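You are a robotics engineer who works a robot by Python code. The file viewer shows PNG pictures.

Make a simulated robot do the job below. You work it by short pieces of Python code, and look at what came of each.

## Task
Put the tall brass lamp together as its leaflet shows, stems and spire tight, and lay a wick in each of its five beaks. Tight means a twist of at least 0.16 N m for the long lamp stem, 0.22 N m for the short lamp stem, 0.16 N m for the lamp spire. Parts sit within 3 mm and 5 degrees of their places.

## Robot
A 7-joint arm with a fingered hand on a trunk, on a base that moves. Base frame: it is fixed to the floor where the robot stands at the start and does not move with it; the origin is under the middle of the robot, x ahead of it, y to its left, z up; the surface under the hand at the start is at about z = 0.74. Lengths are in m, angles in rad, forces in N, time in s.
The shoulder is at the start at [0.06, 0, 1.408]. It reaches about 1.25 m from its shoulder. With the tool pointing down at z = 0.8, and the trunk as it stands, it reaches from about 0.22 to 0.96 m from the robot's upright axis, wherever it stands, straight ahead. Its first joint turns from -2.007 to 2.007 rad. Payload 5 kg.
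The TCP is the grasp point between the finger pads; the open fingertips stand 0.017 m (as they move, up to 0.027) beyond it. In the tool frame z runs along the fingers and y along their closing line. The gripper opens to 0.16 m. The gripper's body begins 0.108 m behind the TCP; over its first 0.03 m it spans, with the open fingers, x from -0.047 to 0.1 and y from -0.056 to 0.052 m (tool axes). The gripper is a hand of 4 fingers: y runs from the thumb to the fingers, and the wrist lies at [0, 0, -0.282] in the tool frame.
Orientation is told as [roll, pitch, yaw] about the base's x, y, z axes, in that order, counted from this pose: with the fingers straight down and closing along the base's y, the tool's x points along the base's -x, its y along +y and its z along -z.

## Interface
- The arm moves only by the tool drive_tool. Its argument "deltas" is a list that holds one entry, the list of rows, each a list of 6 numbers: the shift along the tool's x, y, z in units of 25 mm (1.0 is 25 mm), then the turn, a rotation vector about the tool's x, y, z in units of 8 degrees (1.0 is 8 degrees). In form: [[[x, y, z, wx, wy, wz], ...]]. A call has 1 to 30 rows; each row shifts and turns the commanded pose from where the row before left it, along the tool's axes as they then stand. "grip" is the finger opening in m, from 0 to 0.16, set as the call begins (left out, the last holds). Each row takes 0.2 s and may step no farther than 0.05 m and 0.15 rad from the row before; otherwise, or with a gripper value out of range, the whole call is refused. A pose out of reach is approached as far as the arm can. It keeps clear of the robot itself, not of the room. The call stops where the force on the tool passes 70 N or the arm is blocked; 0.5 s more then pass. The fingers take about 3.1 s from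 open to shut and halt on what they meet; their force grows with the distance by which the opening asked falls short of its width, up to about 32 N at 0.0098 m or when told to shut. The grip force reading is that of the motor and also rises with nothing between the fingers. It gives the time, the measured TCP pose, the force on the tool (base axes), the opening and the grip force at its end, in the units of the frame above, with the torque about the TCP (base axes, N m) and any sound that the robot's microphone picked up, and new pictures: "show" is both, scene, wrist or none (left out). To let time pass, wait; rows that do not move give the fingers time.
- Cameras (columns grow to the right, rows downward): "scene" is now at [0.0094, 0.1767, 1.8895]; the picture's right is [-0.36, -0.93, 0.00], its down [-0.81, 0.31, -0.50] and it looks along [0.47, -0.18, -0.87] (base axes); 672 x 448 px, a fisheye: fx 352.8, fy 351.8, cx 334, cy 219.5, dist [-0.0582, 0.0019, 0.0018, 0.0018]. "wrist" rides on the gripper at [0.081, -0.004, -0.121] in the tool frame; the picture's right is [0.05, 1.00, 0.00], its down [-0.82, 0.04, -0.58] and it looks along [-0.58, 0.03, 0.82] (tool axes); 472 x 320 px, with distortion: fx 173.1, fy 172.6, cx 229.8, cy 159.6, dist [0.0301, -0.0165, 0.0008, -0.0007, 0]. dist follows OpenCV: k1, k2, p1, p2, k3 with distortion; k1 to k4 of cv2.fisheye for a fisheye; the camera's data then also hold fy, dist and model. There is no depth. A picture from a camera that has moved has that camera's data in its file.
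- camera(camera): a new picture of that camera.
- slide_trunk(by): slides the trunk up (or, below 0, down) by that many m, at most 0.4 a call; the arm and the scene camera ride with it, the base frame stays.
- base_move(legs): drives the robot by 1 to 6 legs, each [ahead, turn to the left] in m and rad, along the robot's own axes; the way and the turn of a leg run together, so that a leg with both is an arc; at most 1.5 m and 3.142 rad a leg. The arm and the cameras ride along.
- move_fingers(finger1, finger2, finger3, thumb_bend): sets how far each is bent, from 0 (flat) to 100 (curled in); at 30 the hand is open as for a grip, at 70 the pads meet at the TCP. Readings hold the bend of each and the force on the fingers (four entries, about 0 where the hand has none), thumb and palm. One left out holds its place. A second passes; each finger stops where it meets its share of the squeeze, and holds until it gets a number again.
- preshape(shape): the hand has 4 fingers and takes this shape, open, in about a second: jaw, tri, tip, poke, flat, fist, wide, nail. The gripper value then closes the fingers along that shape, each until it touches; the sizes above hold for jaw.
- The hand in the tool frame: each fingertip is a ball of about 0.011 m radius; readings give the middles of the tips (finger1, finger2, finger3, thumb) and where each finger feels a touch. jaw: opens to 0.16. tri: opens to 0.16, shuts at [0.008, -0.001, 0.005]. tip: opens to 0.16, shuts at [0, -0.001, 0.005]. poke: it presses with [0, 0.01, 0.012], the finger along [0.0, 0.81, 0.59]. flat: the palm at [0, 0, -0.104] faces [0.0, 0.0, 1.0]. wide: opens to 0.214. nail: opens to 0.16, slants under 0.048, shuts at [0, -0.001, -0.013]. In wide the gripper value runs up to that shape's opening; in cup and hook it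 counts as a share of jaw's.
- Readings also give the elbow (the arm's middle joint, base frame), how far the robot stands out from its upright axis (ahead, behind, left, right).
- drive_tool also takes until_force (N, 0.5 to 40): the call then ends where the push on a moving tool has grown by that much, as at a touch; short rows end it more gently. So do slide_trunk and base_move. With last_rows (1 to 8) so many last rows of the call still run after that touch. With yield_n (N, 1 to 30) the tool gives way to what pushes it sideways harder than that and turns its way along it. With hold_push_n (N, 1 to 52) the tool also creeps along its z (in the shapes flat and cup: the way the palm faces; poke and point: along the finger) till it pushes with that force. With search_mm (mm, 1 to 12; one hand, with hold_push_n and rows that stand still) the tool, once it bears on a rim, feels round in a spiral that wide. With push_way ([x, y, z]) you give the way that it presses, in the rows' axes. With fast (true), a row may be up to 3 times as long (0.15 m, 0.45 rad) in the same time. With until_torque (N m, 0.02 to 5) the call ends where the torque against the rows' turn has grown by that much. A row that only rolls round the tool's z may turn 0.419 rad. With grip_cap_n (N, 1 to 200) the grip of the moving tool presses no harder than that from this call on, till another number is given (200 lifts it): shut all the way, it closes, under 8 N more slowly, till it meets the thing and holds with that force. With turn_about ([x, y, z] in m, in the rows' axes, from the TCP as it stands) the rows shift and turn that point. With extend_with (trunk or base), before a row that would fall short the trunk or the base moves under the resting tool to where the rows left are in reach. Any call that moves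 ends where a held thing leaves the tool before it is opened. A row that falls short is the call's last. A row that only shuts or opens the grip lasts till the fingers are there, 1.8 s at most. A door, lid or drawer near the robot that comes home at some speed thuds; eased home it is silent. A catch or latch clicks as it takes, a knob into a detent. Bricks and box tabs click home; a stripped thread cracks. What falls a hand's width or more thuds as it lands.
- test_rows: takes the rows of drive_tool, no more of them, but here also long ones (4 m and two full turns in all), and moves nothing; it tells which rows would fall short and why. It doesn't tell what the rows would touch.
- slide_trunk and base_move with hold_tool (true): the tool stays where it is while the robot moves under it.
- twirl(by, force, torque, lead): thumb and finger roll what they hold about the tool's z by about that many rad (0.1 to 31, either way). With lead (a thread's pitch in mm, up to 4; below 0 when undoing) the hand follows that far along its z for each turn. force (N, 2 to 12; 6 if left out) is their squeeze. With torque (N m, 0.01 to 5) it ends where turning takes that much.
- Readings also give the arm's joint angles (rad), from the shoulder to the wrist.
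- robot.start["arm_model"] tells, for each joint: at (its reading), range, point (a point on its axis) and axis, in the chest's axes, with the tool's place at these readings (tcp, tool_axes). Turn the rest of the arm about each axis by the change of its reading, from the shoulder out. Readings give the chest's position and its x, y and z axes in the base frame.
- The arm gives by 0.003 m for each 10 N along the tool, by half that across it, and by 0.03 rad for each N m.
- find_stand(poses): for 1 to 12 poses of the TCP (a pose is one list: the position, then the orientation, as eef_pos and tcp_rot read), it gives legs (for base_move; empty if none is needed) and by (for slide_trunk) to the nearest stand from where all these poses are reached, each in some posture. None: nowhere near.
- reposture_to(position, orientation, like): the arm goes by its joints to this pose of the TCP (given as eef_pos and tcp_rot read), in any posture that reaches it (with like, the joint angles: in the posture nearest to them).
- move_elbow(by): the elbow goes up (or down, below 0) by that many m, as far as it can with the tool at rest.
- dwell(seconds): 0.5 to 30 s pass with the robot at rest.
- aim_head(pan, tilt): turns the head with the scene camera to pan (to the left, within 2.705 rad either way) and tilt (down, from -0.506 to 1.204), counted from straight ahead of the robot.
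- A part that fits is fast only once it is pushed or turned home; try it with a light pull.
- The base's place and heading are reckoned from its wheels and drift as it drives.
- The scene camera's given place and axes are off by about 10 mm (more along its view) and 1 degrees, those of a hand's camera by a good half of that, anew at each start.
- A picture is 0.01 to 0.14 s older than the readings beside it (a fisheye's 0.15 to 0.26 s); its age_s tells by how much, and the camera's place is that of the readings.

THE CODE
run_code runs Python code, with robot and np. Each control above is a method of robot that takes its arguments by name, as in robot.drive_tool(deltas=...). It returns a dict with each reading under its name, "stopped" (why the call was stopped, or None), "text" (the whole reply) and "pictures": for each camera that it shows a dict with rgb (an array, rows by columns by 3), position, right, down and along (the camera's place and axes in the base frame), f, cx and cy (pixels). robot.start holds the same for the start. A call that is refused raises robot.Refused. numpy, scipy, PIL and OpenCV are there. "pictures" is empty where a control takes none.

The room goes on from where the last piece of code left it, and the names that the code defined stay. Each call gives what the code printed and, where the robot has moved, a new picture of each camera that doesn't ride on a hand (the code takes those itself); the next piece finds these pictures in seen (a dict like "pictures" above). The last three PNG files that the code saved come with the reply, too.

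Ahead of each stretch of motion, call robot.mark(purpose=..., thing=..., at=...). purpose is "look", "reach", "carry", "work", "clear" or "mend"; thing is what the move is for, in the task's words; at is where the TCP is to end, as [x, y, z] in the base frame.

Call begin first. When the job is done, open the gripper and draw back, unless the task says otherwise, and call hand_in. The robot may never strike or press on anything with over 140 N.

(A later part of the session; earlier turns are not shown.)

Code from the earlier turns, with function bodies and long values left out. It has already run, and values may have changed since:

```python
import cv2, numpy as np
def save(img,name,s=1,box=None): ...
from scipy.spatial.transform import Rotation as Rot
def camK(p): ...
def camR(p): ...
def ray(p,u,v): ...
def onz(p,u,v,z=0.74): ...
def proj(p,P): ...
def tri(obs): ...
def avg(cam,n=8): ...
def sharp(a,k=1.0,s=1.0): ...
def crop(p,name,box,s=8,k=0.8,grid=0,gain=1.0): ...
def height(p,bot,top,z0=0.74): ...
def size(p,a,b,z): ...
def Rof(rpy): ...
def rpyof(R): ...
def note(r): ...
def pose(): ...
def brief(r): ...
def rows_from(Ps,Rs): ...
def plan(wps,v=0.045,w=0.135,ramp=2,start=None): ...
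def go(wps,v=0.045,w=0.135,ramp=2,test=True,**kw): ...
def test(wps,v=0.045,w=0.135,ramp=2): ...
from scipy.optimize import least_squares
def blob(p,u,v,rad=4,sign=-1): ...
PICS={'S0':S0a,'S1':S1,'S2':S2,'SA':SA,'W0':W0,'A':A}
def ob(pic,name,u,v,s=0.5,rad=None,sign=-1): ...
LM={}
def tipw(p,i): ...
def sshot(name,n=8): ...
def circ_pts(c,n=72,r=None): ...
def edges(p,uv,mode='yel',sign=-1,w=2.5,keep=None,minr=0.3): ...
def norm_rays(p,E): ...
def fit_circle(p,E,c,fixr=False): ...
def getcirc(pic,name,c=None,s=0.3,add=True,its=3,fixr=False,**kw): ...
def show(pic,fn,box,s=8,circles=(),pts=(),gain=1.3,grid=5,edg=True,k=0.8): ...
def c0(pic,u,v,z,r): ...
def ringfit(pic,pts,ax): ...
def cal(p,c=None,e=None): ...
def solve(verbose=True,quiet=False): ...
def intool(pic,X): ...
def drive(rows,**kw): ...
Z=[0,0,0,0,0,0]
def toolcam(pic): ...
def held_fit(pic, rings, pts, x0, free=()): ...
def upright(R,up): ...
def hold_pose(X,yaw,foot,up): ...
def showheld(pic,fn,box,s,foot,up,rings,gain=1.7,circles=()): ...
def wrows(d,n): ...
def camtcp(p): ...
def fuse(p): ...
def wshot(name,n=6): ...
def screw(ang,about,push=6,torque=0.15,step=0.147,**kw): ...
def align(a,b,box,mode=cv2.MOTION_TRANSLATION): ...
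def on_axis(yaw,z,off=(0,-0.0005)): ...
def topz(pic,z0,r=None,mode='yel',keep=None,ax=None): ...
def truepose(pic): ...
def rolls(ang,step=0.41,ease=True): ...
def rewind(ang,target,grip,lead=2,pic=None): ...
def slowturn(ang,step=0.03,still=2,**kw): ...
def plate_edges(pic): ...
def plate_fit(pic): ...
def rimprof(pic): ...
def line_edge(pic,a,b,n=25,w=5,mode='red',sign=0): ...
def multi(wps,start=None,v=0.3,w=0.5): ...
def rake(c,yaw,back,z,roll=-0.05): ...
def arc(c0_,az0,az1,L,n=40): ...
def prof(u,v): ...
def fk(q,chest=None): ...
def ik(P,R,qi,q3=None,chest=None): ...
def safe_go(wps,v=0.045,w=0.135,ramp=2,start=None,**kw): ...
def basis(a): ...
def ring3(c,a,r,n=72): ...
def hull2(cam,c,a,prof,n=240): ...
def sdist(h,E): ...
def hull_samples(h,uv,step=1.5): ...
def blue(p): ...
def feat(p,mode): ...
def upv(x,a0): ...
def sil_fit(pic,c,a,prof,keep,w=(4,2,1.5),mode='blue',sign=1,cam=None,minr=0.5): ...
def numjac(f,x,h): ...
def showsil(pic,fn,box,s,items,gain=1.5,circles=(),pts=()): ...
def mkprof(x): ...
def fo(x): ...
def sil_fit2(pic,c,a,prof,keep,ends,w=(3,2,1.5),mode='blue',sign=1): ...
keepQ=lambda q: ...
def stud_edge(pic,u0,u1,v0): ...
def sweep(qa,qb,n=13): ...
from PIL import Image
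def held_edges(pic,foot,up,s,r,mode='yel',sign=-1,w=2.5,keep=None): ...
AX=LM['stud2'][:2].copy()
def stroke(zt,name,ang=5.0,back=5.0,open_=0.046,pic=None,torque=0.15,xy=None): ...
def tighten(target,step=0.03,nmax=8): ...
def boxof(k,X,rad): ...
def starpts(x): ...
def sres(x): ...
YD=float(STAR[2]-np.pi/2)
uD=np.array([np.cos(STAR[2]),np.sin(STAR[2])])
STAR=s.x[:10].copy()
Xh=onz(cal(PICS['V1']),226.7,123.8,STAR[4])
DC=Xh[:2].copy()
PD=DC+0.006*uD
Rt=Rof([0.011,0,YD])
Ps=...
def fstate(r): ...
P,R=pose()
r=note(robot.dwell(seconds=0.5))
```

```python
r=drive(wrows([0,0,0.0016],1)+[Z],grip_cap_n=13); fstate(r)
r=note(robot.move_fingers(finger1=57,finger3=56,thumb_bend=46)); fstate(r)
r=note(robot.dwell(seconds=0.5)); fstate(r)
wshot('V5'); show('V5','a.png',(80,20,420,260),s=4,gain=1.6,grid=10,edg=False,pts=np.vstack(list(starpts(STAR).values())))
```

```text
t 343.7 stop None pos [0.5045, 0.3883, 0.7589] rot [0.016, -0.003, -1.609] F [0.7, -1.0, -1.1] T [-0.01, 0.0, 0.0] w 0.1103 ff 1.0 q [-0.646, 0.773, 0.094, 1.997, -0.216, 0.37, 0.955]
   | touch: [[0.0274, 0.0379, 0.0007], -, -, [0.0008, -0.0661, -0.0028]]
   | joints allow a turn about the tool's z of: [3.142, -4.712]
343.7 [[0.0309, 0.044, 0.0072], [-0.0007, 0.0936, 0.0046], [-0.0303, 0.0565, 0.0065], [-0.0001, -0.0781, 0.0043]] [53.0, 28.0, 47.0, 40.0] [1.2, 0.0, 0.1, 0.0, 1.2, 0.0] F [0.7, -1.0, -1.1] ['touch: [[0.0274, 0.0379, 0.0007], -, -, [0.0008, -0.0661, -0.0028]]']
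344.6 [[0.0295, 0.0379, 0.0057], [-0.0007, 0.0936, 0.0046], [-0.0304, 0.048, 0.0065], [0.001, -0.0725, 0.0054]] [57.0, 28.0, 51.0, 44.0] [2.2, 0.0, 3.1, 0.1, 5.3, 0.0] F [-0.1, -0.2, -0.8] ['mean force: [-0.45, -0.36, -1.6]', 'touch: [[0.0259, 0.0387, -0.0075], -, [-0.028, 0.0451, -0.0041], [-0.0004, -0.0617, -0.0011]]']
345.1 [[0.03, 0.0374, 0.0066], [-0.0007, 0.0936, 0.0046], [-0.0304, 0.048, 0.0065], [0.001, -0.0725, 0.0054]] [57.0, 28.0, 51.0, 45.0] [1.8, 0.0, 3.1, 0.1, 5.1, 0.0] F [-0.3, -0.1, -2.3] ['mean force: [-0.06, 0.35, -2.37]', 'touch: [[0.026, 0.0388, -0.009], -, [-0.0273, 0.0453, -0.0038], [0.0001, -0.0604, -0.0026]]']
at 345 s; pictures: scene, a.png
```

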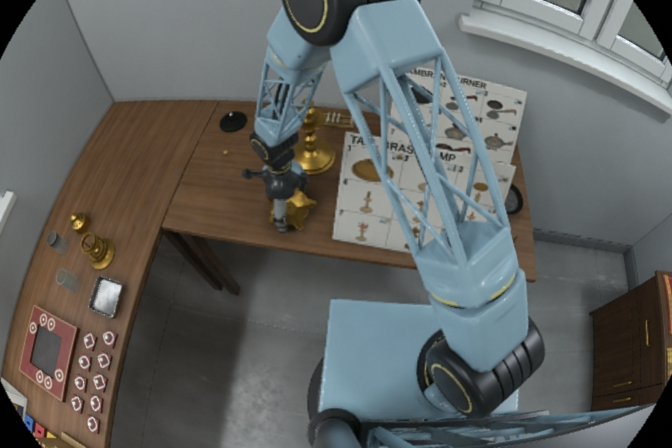

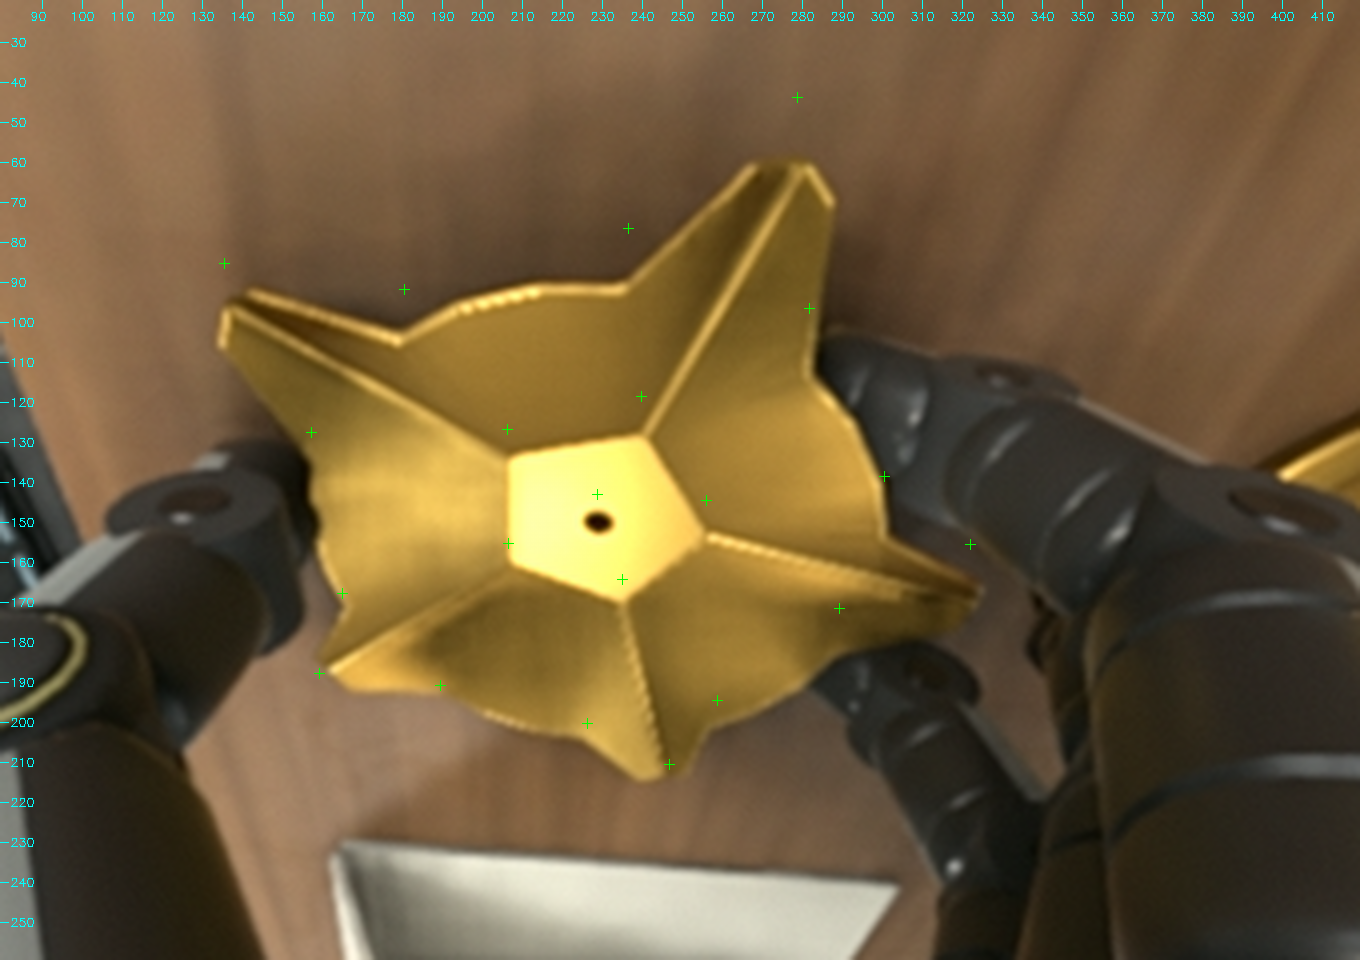

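```python
SM0=starpts(np.r_[0,0,0,STAR[3],0.004,STAR[5],STAR[6]-STAR[4]+0.004,STAR[7],STAR[8]-STAR[4]+0.004,STAR[9]])
def dish_fit(q,obs,x0,up0):
    # q: camera; x: position of the dish's bottom centre, rotvec applied on up0
    def T(x,P): return x[:3]+P@(Rot.from_rotvec(x[3:]).as_matrix()@up0).T
    def f(x):
        out=[]
        for n,uv in obs.items():
            if not len(uv): continue
            pr=proj(q,T(x,SM0[n]))
            for e in uv: d=pr-e; out.append(d[np.argmin((d**2).sum(1))]*(3 if n=='h' else 1))
        return np.concatenate(out)
    s=least_squares(f,np.r_[x0,0,0,0],x_scale=[.001]*3+[.01]*3,loss='soft_l1'); Rd=Rot.from_rotvec(s.x[3:]).as_matrix()@up0
    print('dish',s.x[:3],'up',Rd[:,2],'beak',Rd[:,0],'rms',np.sqrt((s.fun**2).mean()).round(2)); return s.x[:3],Rd
def showdish(pic,fn,box,s,X,Rd,tool=True,pts=(),circles=(),gain=1.6):
    q=toolcam(pic) if tool else cal(PICS[pic]); show(pic,fn,box,s,gain=gain,grid=10,edg=False,pts=pts,circles=circles); a=np.array(Image.open(fn))
    for e in proj(q,X+np.vstack(list(SM0.values()))@Rd.T): cv2.circle(a,(int((e[0]-box[0]+.5)*s),int((e[1]-box[1]+.5)*s)),2,(255,0,0),-1)
    Image.fromarray(a).save(fn)
o5=dict(f=[(241,129),(256.5,153.5),(234.8,170.3),(206.8,159.8),(206.8,133.5)],t=[(279,60),(325,167.5),(246.5,213.5),(161,187.5),(135.5,96)],n=[(236.5,91.5),(282.3,113.5),(301.3,154),(288,184.5),(256,201.5),(224.5,204.5),(189,192.3),(165.3,171.5),(179,104.5)],h=[(229,150)])
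up0=np.array([[0,1.,0],[1.,0,0],[0,0,-1.]])
Xd,Rd=dish_fit(toolcam('V5'),o5,[0,-0.005,0.012],up0)
robot.mark(purpose='carry',thing='star oil dish',at=[*map(float,AX),0.985])
r=drive(wrows([0,0,0.003],1)+wrows([0,0,0.024],3)+wrows([0,0,0.003],1)+[Z]*2); fstate(r)
wshot('V6'); showdish('V6','a.png',(80,20,420,260),4,Xd,Rd)
```

```text
dish [-0.0047 -0.0042  0.0144] up [-0.0935 -0.073  -0.9929] beak [-0.017   0.9973 -0.0717] rms 0.8
t 346.6 stop None pos [0.5054, 0.3899, 0.789] rot [0.008, 0.0, -1.609] F [0.1, 0.1, -2.4] T [0.02, 0.0, 0.05] w 0.1009 ff 4.9 q [-0.627, 0.719, 0.115, 2.002, -0.201, 0.424, 0.935]
   | mean force: [0.15, 0.02, -2.42]
   | touch: [[0.0261, 0.0411, -0.0066], -, [-0.028, 0.0458, -0.0051], [0.0, -0.061, -0.0011]]
   | joints allow a turn about the tool's z of: [3.142, -4.712]
346.6 [[0.0301, 0.0415, 0.0069], [-0.0007, 0.0936, 0.0046], [-0.0304, 0.048, 0.0065], [-0.0003, -0.0712, 0.0044]] [55.0, 28.0, 51.0, 45.0] [1.1, 0.0, 3.9, 0.0, 5.0, 0.0] F [0.1, 0.1, -2.4] ['mean force: [0.15, 0.02, -2.42]', 'touch: [[0.0261, 0.0411, -0.0066], -, [-0.028, 0.0458, -0.0051], [0.0, -0.061, -0.0011]]']
at 347 s; pictures: scene, a.png
```

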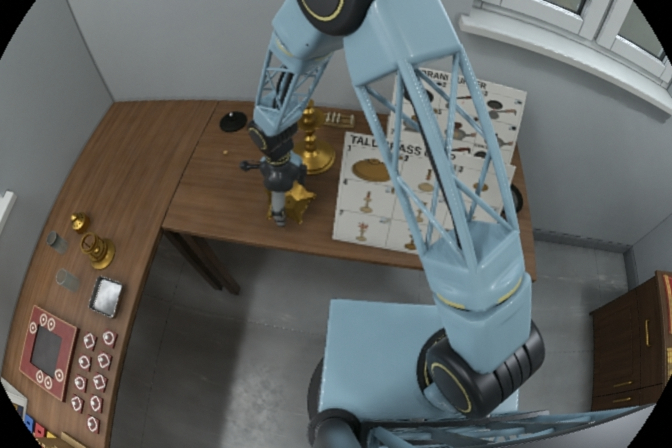

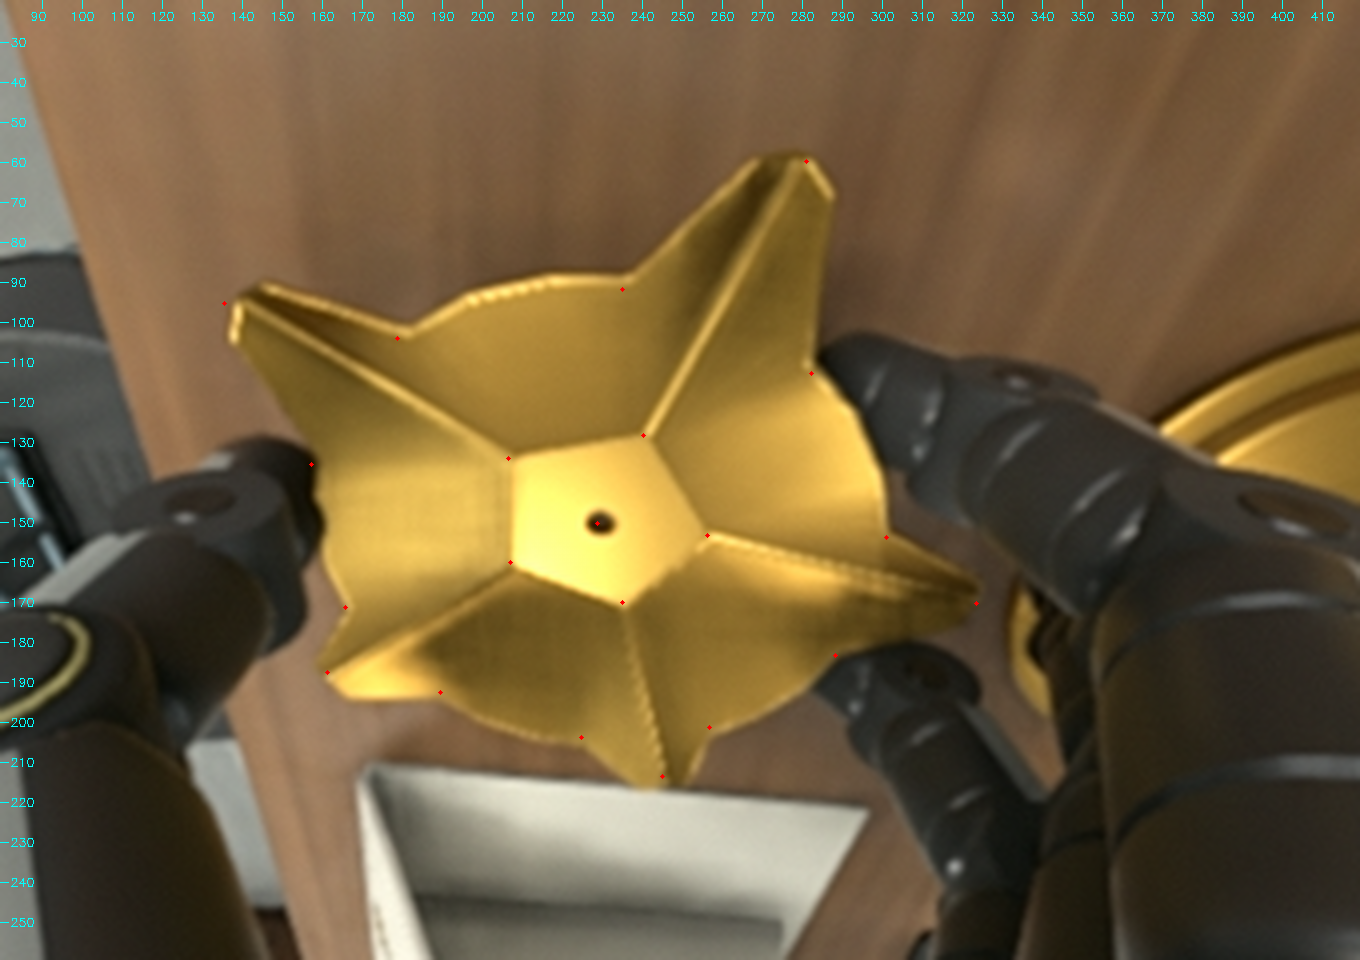

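```python
o6=dict(f=[(241.7,128),(256.5,153.5),(235,171.3),(207.5,161),(207.7,133.7)],t=[(279,57.5),(324.5,167.5),(246,216.5),(160.8,188.5),(138.5,94.5)],n=[(238,88.5),(282,110.5),(301.3,153.5),(288,185),(256.3,203.5),(224.5,206),(189,194.3),(166,172),(182,102.3)],h=[(229.6,150.2)])
Xd,Rd=dish_fit(toolcam('V6'),o6,Xd,up0); upD=Rd[:,2]
Pt,Et=hold_pose([*AX,0.997],YD,Xd,upD); print(Pt,Et)
P,R=truepose('V6'); E0=rpyof(R); Em=(E0+Et)/2
r=safe_go([([0.508,0.388,0.90],Em),([0.545,0.381,1.015],Et),([0.65,0.358,1.032],Et),(Pt,Et)],v=0.026,ramp=3,start=(P,R)); fstate(r)
wshot('V7'); showdish('V7','a.png',(80,20,420,260),4,Xd,Rd,pts=[[*AX,0.983]],circles=[[*AX,0.909,0.0466],LM['brim2'],[*AX,0.9706,0.0167]])
```

```text
dish [-0.0055 -0.0038  0.0152] up [-0.0308 -0.0729 -0.9969] beak [-0.0169  0.9972 -0.0724] rms 0.78
[0.7053 0.3552 1.0117] [-0.073  -0.0308 -1.6119]
t 350.9 stop None pos [0.7027, 0.3519, 1.0136] rot [-0.07, -0.03, -1.612] F [-0.3, -0.1, -2.7] T [0.01, -0.03, 0.01] w 0.1008 ff 4.4 q [-0.391, 0.658, 0.161, 1.464, -0.094, 1.103, 0.613]
   | touch: [[0.0258, 0.0411, -0.0063], -, [-0.0279, 0.0455, -0.0048], [0.0003, -0.0602, 0.0004]]
   | joints allow a turn about the tool's z of: [3.142, -4.189]
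350.9 [[0.0301, 0.0415, 0.0069], [-0.0007, 0.0936, 0.0046], [-0.0304, 0.048, 0.0065], [-0.0003, -0.0712, 0.0044]] [55.0, 28.0, 51.0, 45.0] [1.2, 0.1, 3.6, 0.0, 4.5, 0.1] F [-0.3, -0.1, -2.7] ['touch: [[0.0258, 0.0411, -0.0063], -, [-0.0279, 0.0455, -0.0048], [0.0003, -0.0602, 0.0004]]']
at 351 s; pictures: scene, a.png
```

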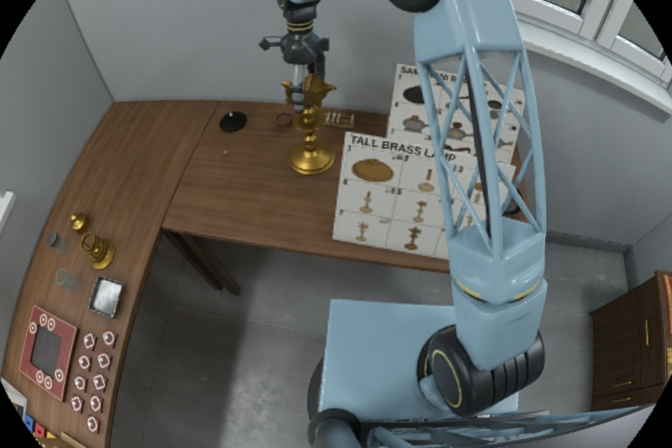

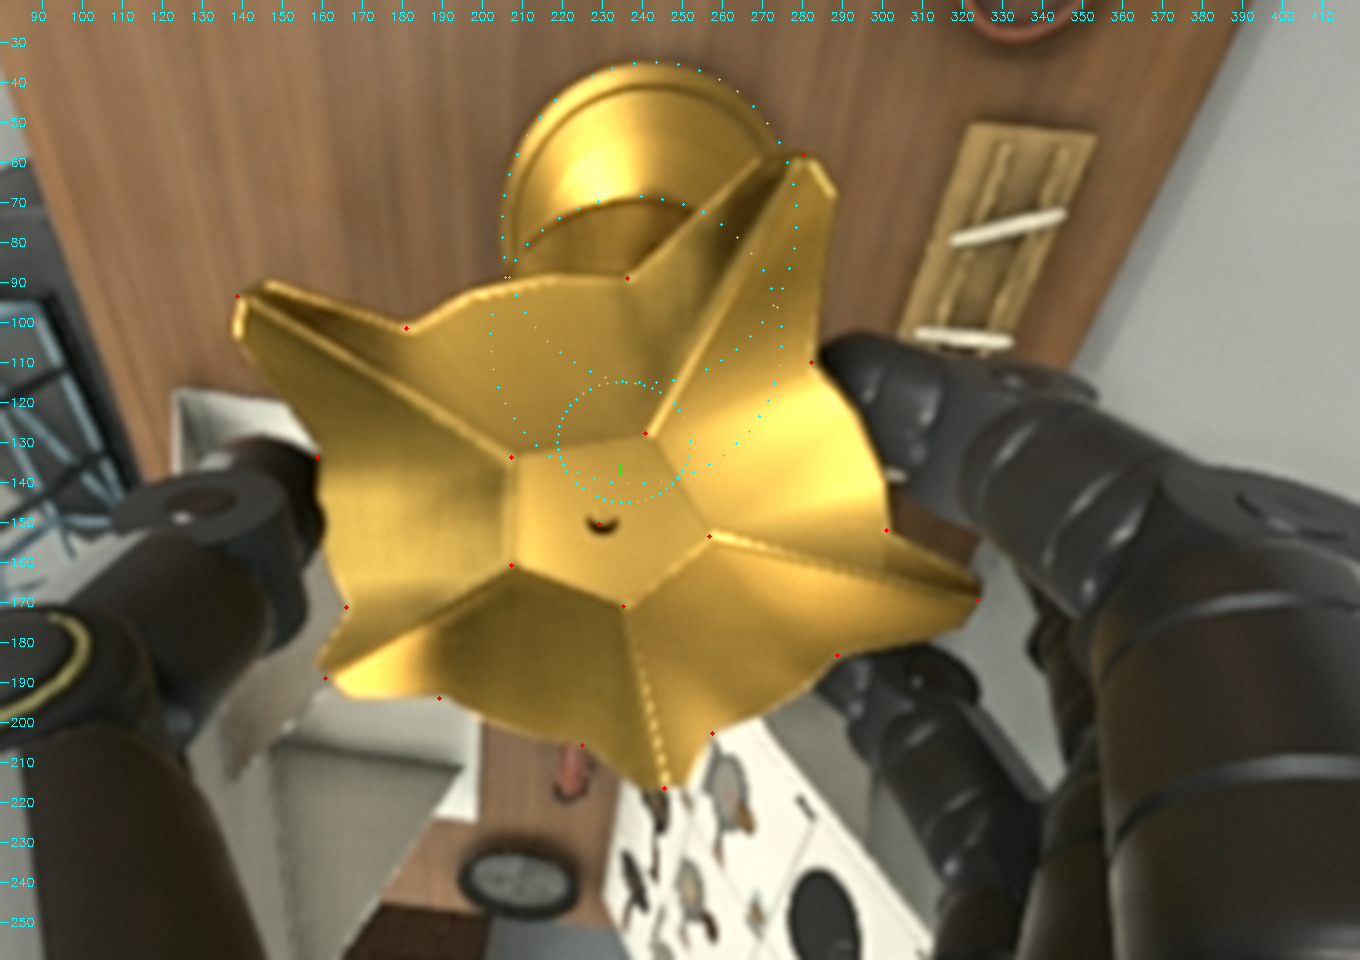

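```python
o7=dict(f=[(241.7,128),(257,153.5),(235.2,171.3),(207.8,161),(208,133.7)],t=[(279.3,57.5),(324.5,167.5),(246,216.5),(160.8,188.5),(138.5,94.5)],n=[(238,88.3),(282.3,110.3),(301.3,153.5),(288.3,185),(256.5,203.5),(224.7,206),(189.3,194.3),(166,172),(182.3,102)],h=[(230,150.1)])
Xd,Rd=dish_fit(toolcam('V7'),o7,Xd,up0); upD=Rd[:,2]
print('before',truepose('V7')[0],intool('V7',[*AX,0.9826]))
getcirc('V7','brim2',add=True,mode='yel',w=2.5,keep=lambda q:(q[1]<84 and q[0]<235) or q[1]<52)
sshot('SV7',8)
solve(verbose=False,quiet=True)
P,R=truepose('V7'); print('after',P,PICS['V7']['e'],intool('V7',[*AX,0.9826]),'hole world',P+R@Xd,R@upD)
show('V7','a.png',(195,25,360,115),s=8,gain=1.5,circles=[[*AX,0.909,0.0466],LM['brim2']],pts=[LM[k] for k in('w1a','w1b','w2a','w2b')])
showdish('SV7','b.png',(275,55,345,135),12,P+R@Xd,R@Rd,tool=False,pts=[[*AX,0.9826]],circles=[[*AX,0.909,0.0466],[*AX,0.9706,0.0167]],gain=1.3)
```

```text
dish [-0.0055 -0.0036  0.0152] up [-0.0296 -0.0713 -0.997 ] beak [-0.0174  0.9973 -0.0708] rms 0.78
before [0.7021 0.3523 1.0138] [-0.0021  0.0004  0.0313]
V7 brim2 [0.6995 0.3482 0.7425 0.0755] 29
scene [-0.0042  0.0112  0.0017 -0.0126  0.0069  0.0013]
wrist [-0.0046  0.0029  0.0072  0.0059  0.0009 -0.0135] +- [0.0004 0.0005 0.0007 0.0015 0.0014 0.0017]
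zt 0.7403 0.0006 cost 94.9
after [0.7023 0.3525 1.0137] [ 0.0002  0.0002 -0.0001  0.0004 -0.0004  0.    ] [-0.0023  0.0002  0.0313] hole world [0.6974 0.3468 0.999 ] [-0.0014 -0.0009  1.    ]
at 351 s; pictures: a.png, b.png
```

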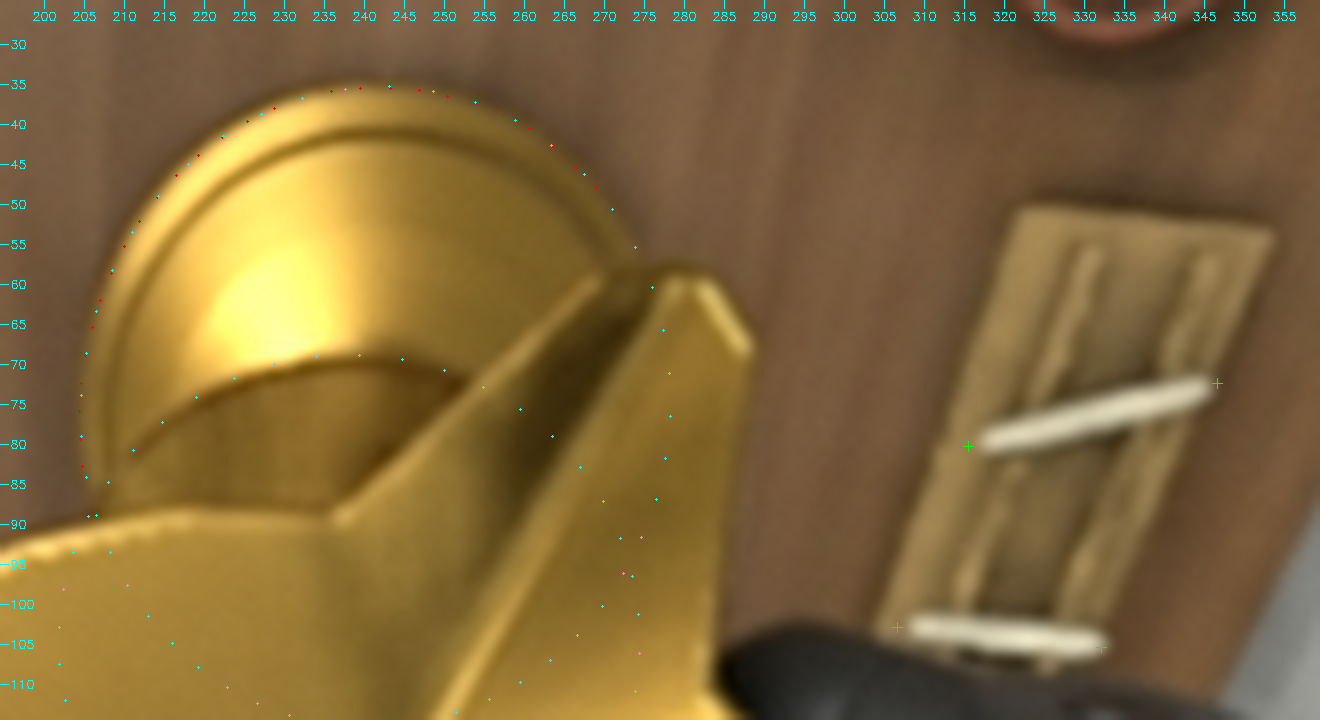

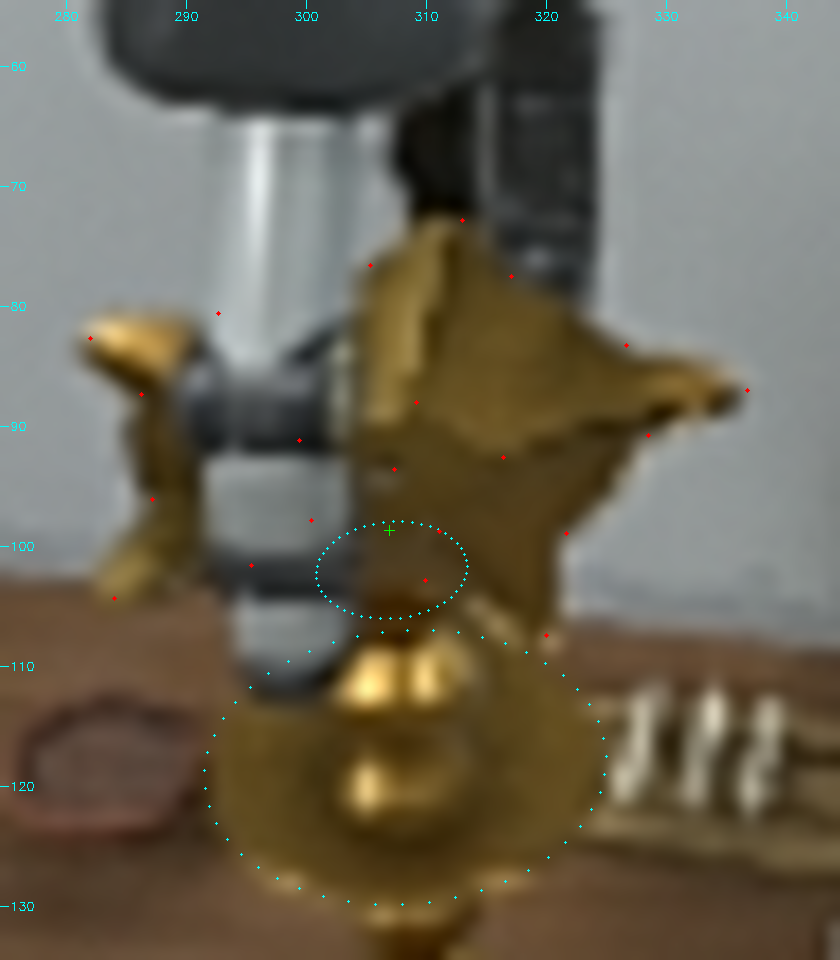

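```python
Hw=P+R@Xd+[0,0.0006,0]; tgt=np.array([0.7002,0.3492,0.985]); d=tgt-Hw; print(d)
r=drive(wrows(d*[.6,.6,.3],1)+wrows(d*[.4,.4,.45],1)+wrows(d*[0,0,.25],1)+[Z],until_force=1.5); fstate(r)
wshot('V8',10); getcirc('V8','brim2',add=True,mode='yel',w=2.5,keep=lambda q:(q[1]<84 and q[0]<235) or q[1]<52)
solve(verbose=False,quiet=True); P,R=truepose('V8'); print(P,P+R@Xd)
show('V8','a.png',(195,25,295,115),s=8,gain=1.5,circles=[[*AX,0.909,0.0466],LM['brim2']])
show('V8','b.png',(215,135,245,165),s=28,gain=1.5,circles=[[*AX,0.9826,0.003]],edg=False,k=1.2)
```

```text
[ 0.0028  0.0018 -0.014 ]
t 351.9 stop None pos [0.7062, 0.3534, 0.9976] rot [-0.07, -0.03, -1.612] F [0.4, -0.4, -3.5] T [0.03, 0.01, 0.02] w 0.1008 ff 4.8 q [-0.38, 0.681, 0.18, 1.463, -0.112, 1.082, 0.625]
   | touch: [[0.0263, 0.041, -0.0059], -, [-0.0286, 0.0457, -0.005], [-0.0001, -0.0604, -0.0005]]
   | joints allow a turn about the tool's z of: [3.142, -4.189]
351.9 [[0.0301, 0.0415, 0.0069], [-0.0007, 0.0936, 0.0046], [-0.0304, 0.048, 0.0065], [-0.0003, -0.0712, 0.0044]] [55.0, 28.0, 51.0, 45.0] [1.2, 0.0, 3.6, 0.0, 4.5, 0.1] F [0.4, -0.4, -3.5] ['touch: [[0.0263, 0.041, -0.0059], -, [-0.0286, 0.0457, -0.005], [-0.0001, -0.0604, -0.0005]]']
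V8 brim2 [0.6998 0.3484 0.7429 0.0748] 27
scene [-0.004   0.0112  0.0016 -0.0126  0.0068  0.0012]
wrist [-0.0046  0.0029  0.0071  0.0062  0.001  -0.0136] +- [0.0004 0.0005 0.0007 0.0015 0.0014 0.0017]
zt 0.7403 0.0006 cost 95.8
[0.7058 0.3546 0.9977] [0.7009 0.3489 0.9829]
at 352 s; pictures: scene, a.png, b.png
```

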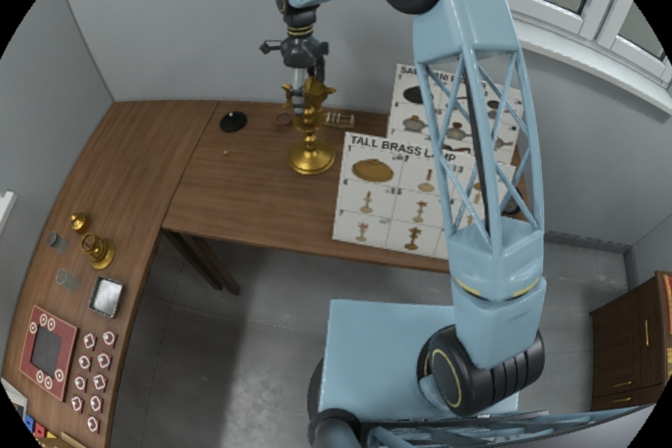

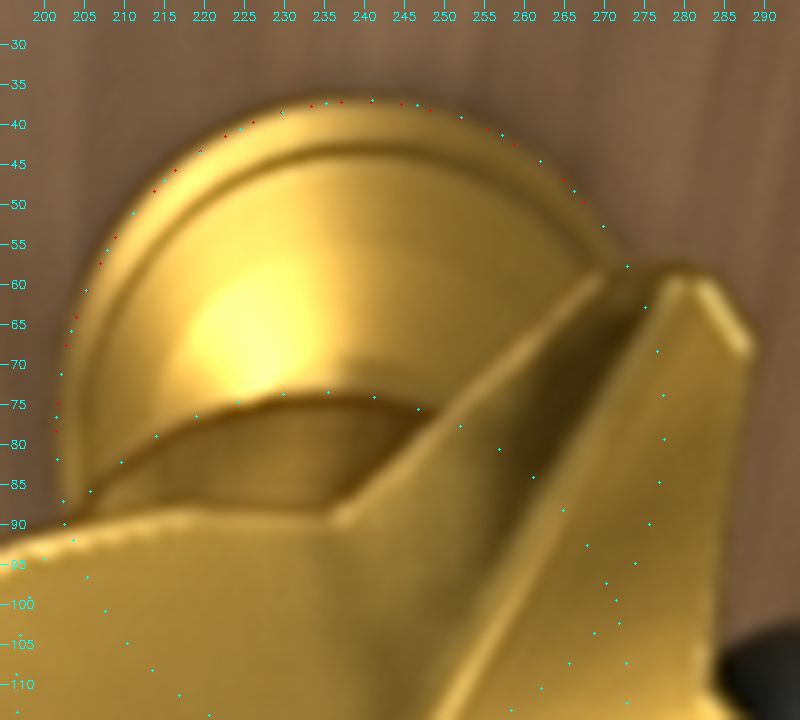

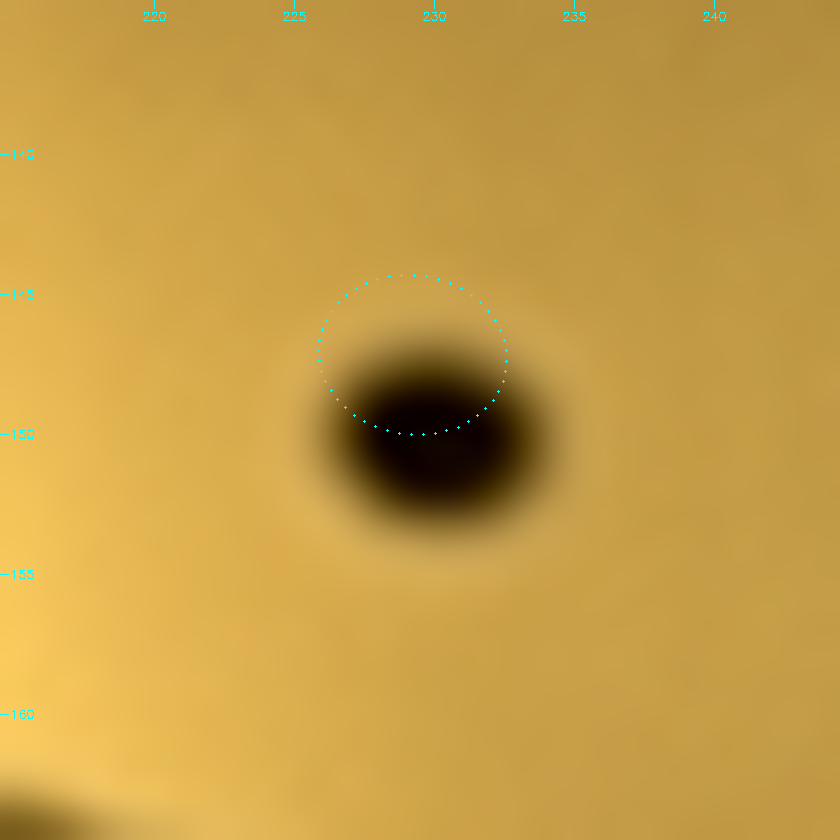

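```python
r=drive(wrows([-0.0006,0,-0.0005],1)+wrows([0,0,-0.003],3)+wrows([0,0,-0.012],8),until_force=1.8); fstate(r)
wshot('V9'); P,R=truepose('V9'); print(P,P+R@Xd)
showdish('V9','a.png',(120,40,340,230),6,Xd,Rd,pts=[[*AX,0.9826]])
```

```text
t 353.4 stop stopped in row 5: the force on the tool changed by as much as was asked; the commanded pose now lies on the row's line, as far along as the tool got pos [0.7065, 0.3548, 0.9965] rot [-0.07, -0.03, -1.612] F [-1.3, -0.7, -1.7] T [-0.02, -0.01, 0.0] w 0.0979 ff 4.5 q [-0.38, 0.682, 0.178, 1.464, -0.112, 1.08, 0.625]
   | touch: [[0.026, 0.0399, -0.0088], -, [-0.0279, 0.0459, -0.0075], [-0.0001, -0.061, -0.0012]]
   | joints allow a turn about the tool's z of: [3.142, -4.189]
   | stopped in row 5: the force on the tool changed by as much as was asked; the commanded pose now lies on the row's line, as far along as the tool got
353.4 [[0.03, 0.0383, 0.0055], [-0.0007, 0.0936, 0.0046], [-0.0297, 0.0471, 0.0078], [-0.0003, -0.0712, 0.0044]] [56.0, 28.0, 52.0, 45.0] [1.7, 0.0, 2.6, 0.0, 4.7, 0.0] F [-1.3, -0.7, -1.7] ['touch: [[0.026, 0.0399, -0.0088], -, [-0.0279, 0.0459, -0.0075], [-0.0001, -0.061, -0.0012]]']
[0.706  0.3551 0.9966] [0.7011 0.3493 0.9818]
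at 353 s; pictures: scene, a.png
```

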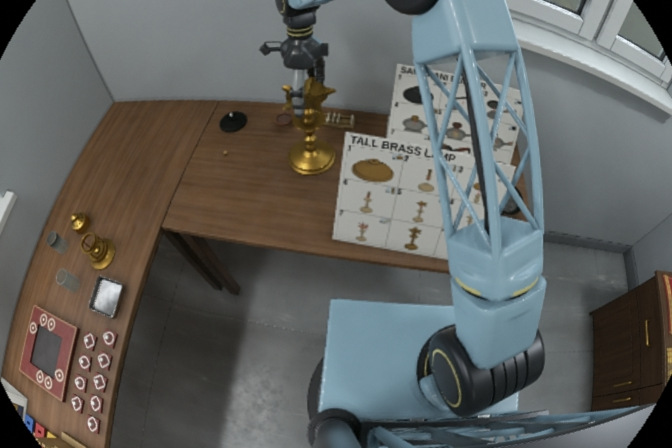

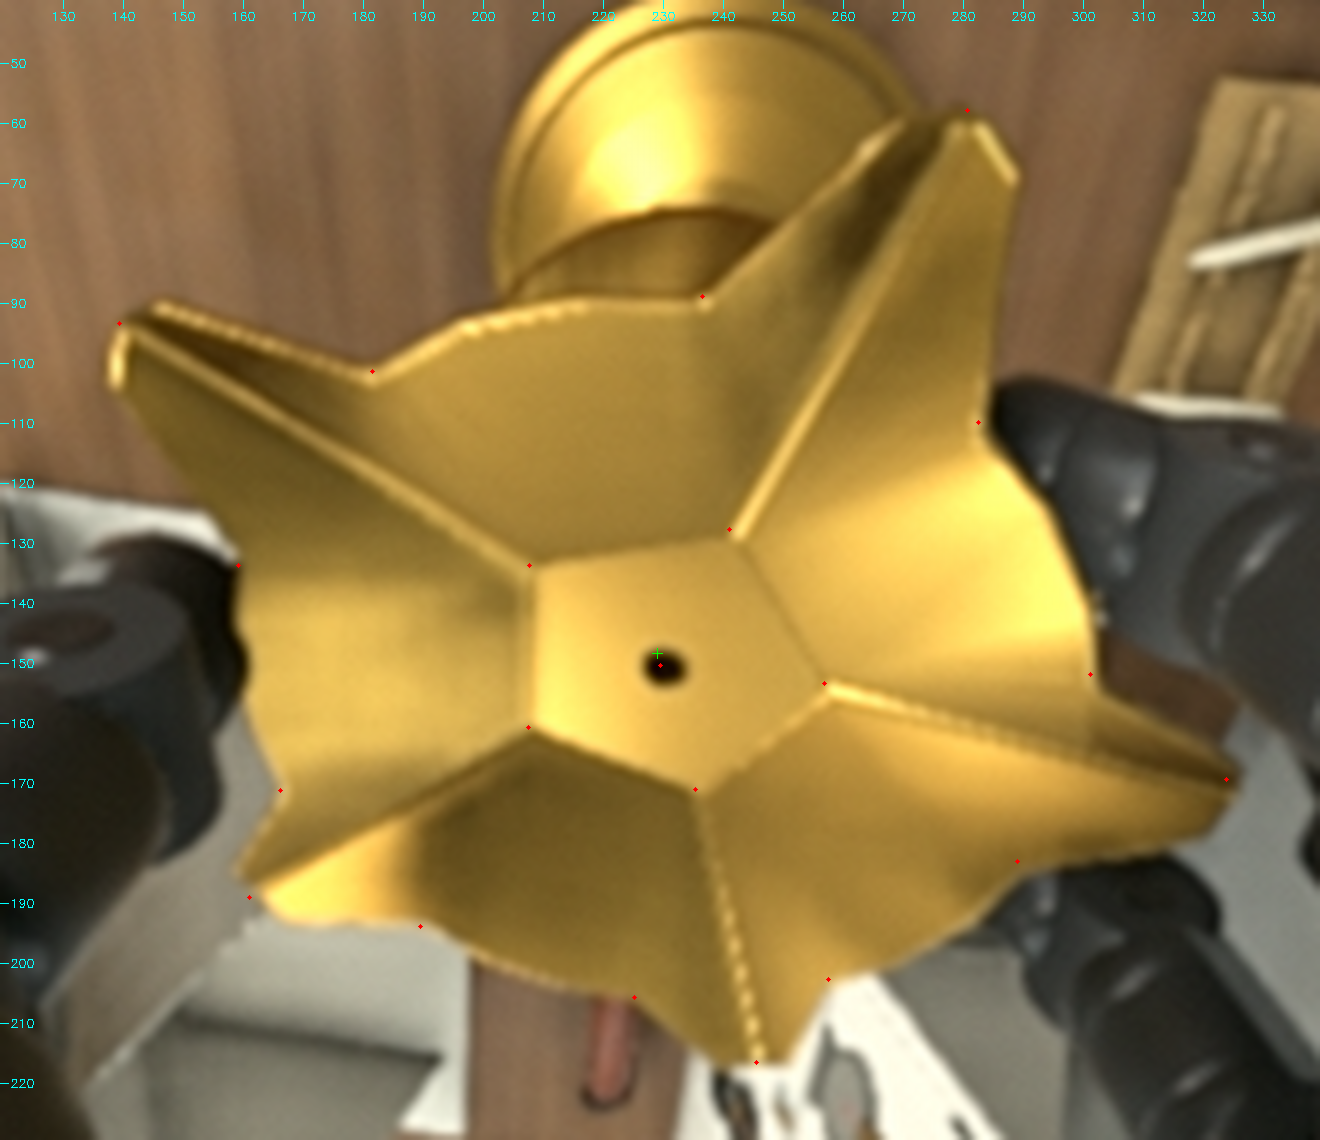

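```python
r=drive(wrows([-0.0014,-0.0004,0.0003],2)+[Z]*2); fstate(r)
wshot('V10'); P,R=truepose('V10'); print(P,P+R@Xd)
show('V10','a.png',(195,25,295,180),s=7,gain=1.5,circles=[[*AX,0.909,0.0466],LM['brim2'],[*AX,0.9826,0.003]],edg=False)
```

```text
t 354.3 stop None pos [0.7055, 0.3545, 0.9974] rot [-0.069, -0.029, -1.615] F [-0.4, -0.2, -1.6] T [0.03, -0.01, 0.0] w 0.0943 ff 4.0 q [-0.38, 0.679, 0.178, 1.468, -0.112, 1.079, 0.627]
   | mean force: [-0.11, 0.01, -2.26]
   | touch: [[0.0266, 0.0397, -0.0112], -, [-0.0284, 0.0463, -0.0079], [-0.0004, -0.0603, 0.0012]]
   | joints allow a turn about the tool's z of: [3.142, -4.189]
354.3 [[0.0297, 0.0353, 0.0058], [-0.0007, 0.0936, 0.0046], [-0.0302, 0.0461, 0.0069], [-0.0006, -0.0702, 0.0053]] [58.0, 28.0, 52.0, 45.0] [1.1, 0.1, 2.5, 0.0, 3.8, 0.0] F [-0.4, -0.2, -1.6] ['mean force: [-0.11, 0.01, -2.26]', 'touch: [[0.0266, 0.0397, -0.0112], -, [-0.0284, 0.0463, -0.0079], [-0.0004, -0.0603, 0.0012]]']
[0.704  0.3546 0.9974] [0.6991 0.3489 0.9827]
at 354 s; pictures: scene, a.png
```

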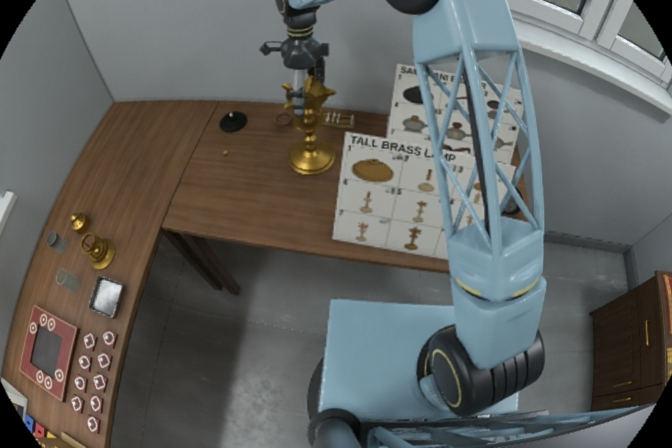

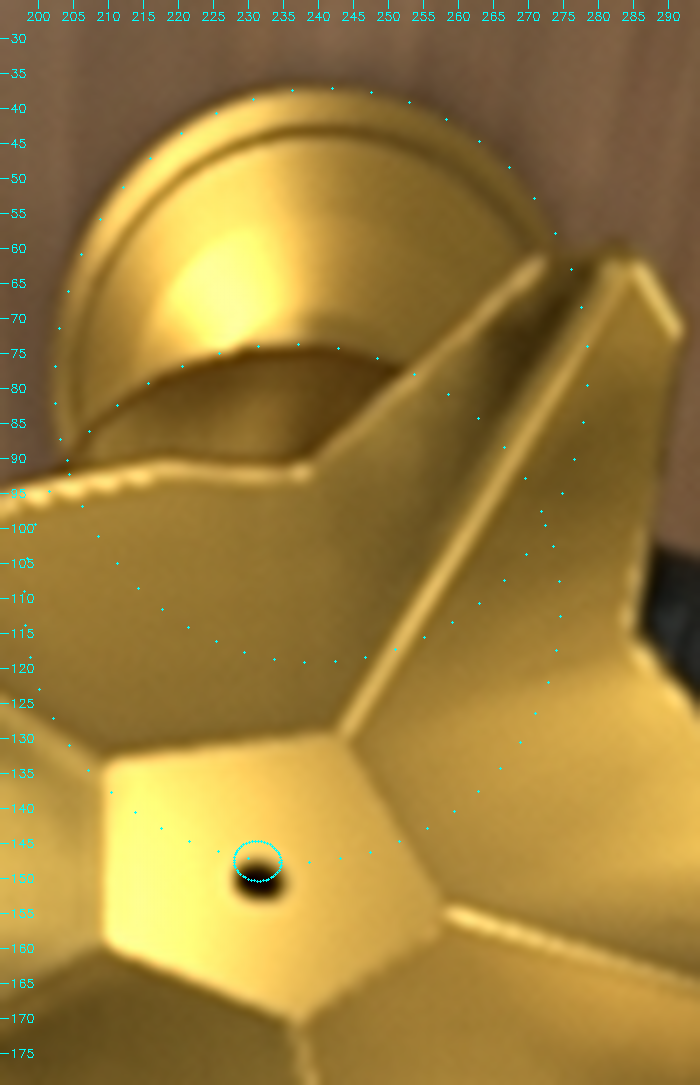

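```python
showdish('V10','a.png',(120,40,340,230),6,Xd,Rd)
show('V10','b.png',(215,135,245,165),s=28,gain=1.3,circles=[[*AX,0.9826,0.003]],edg=False,k=1.2)
```

```text
at 354 s; pictures: a.png, b.png
```

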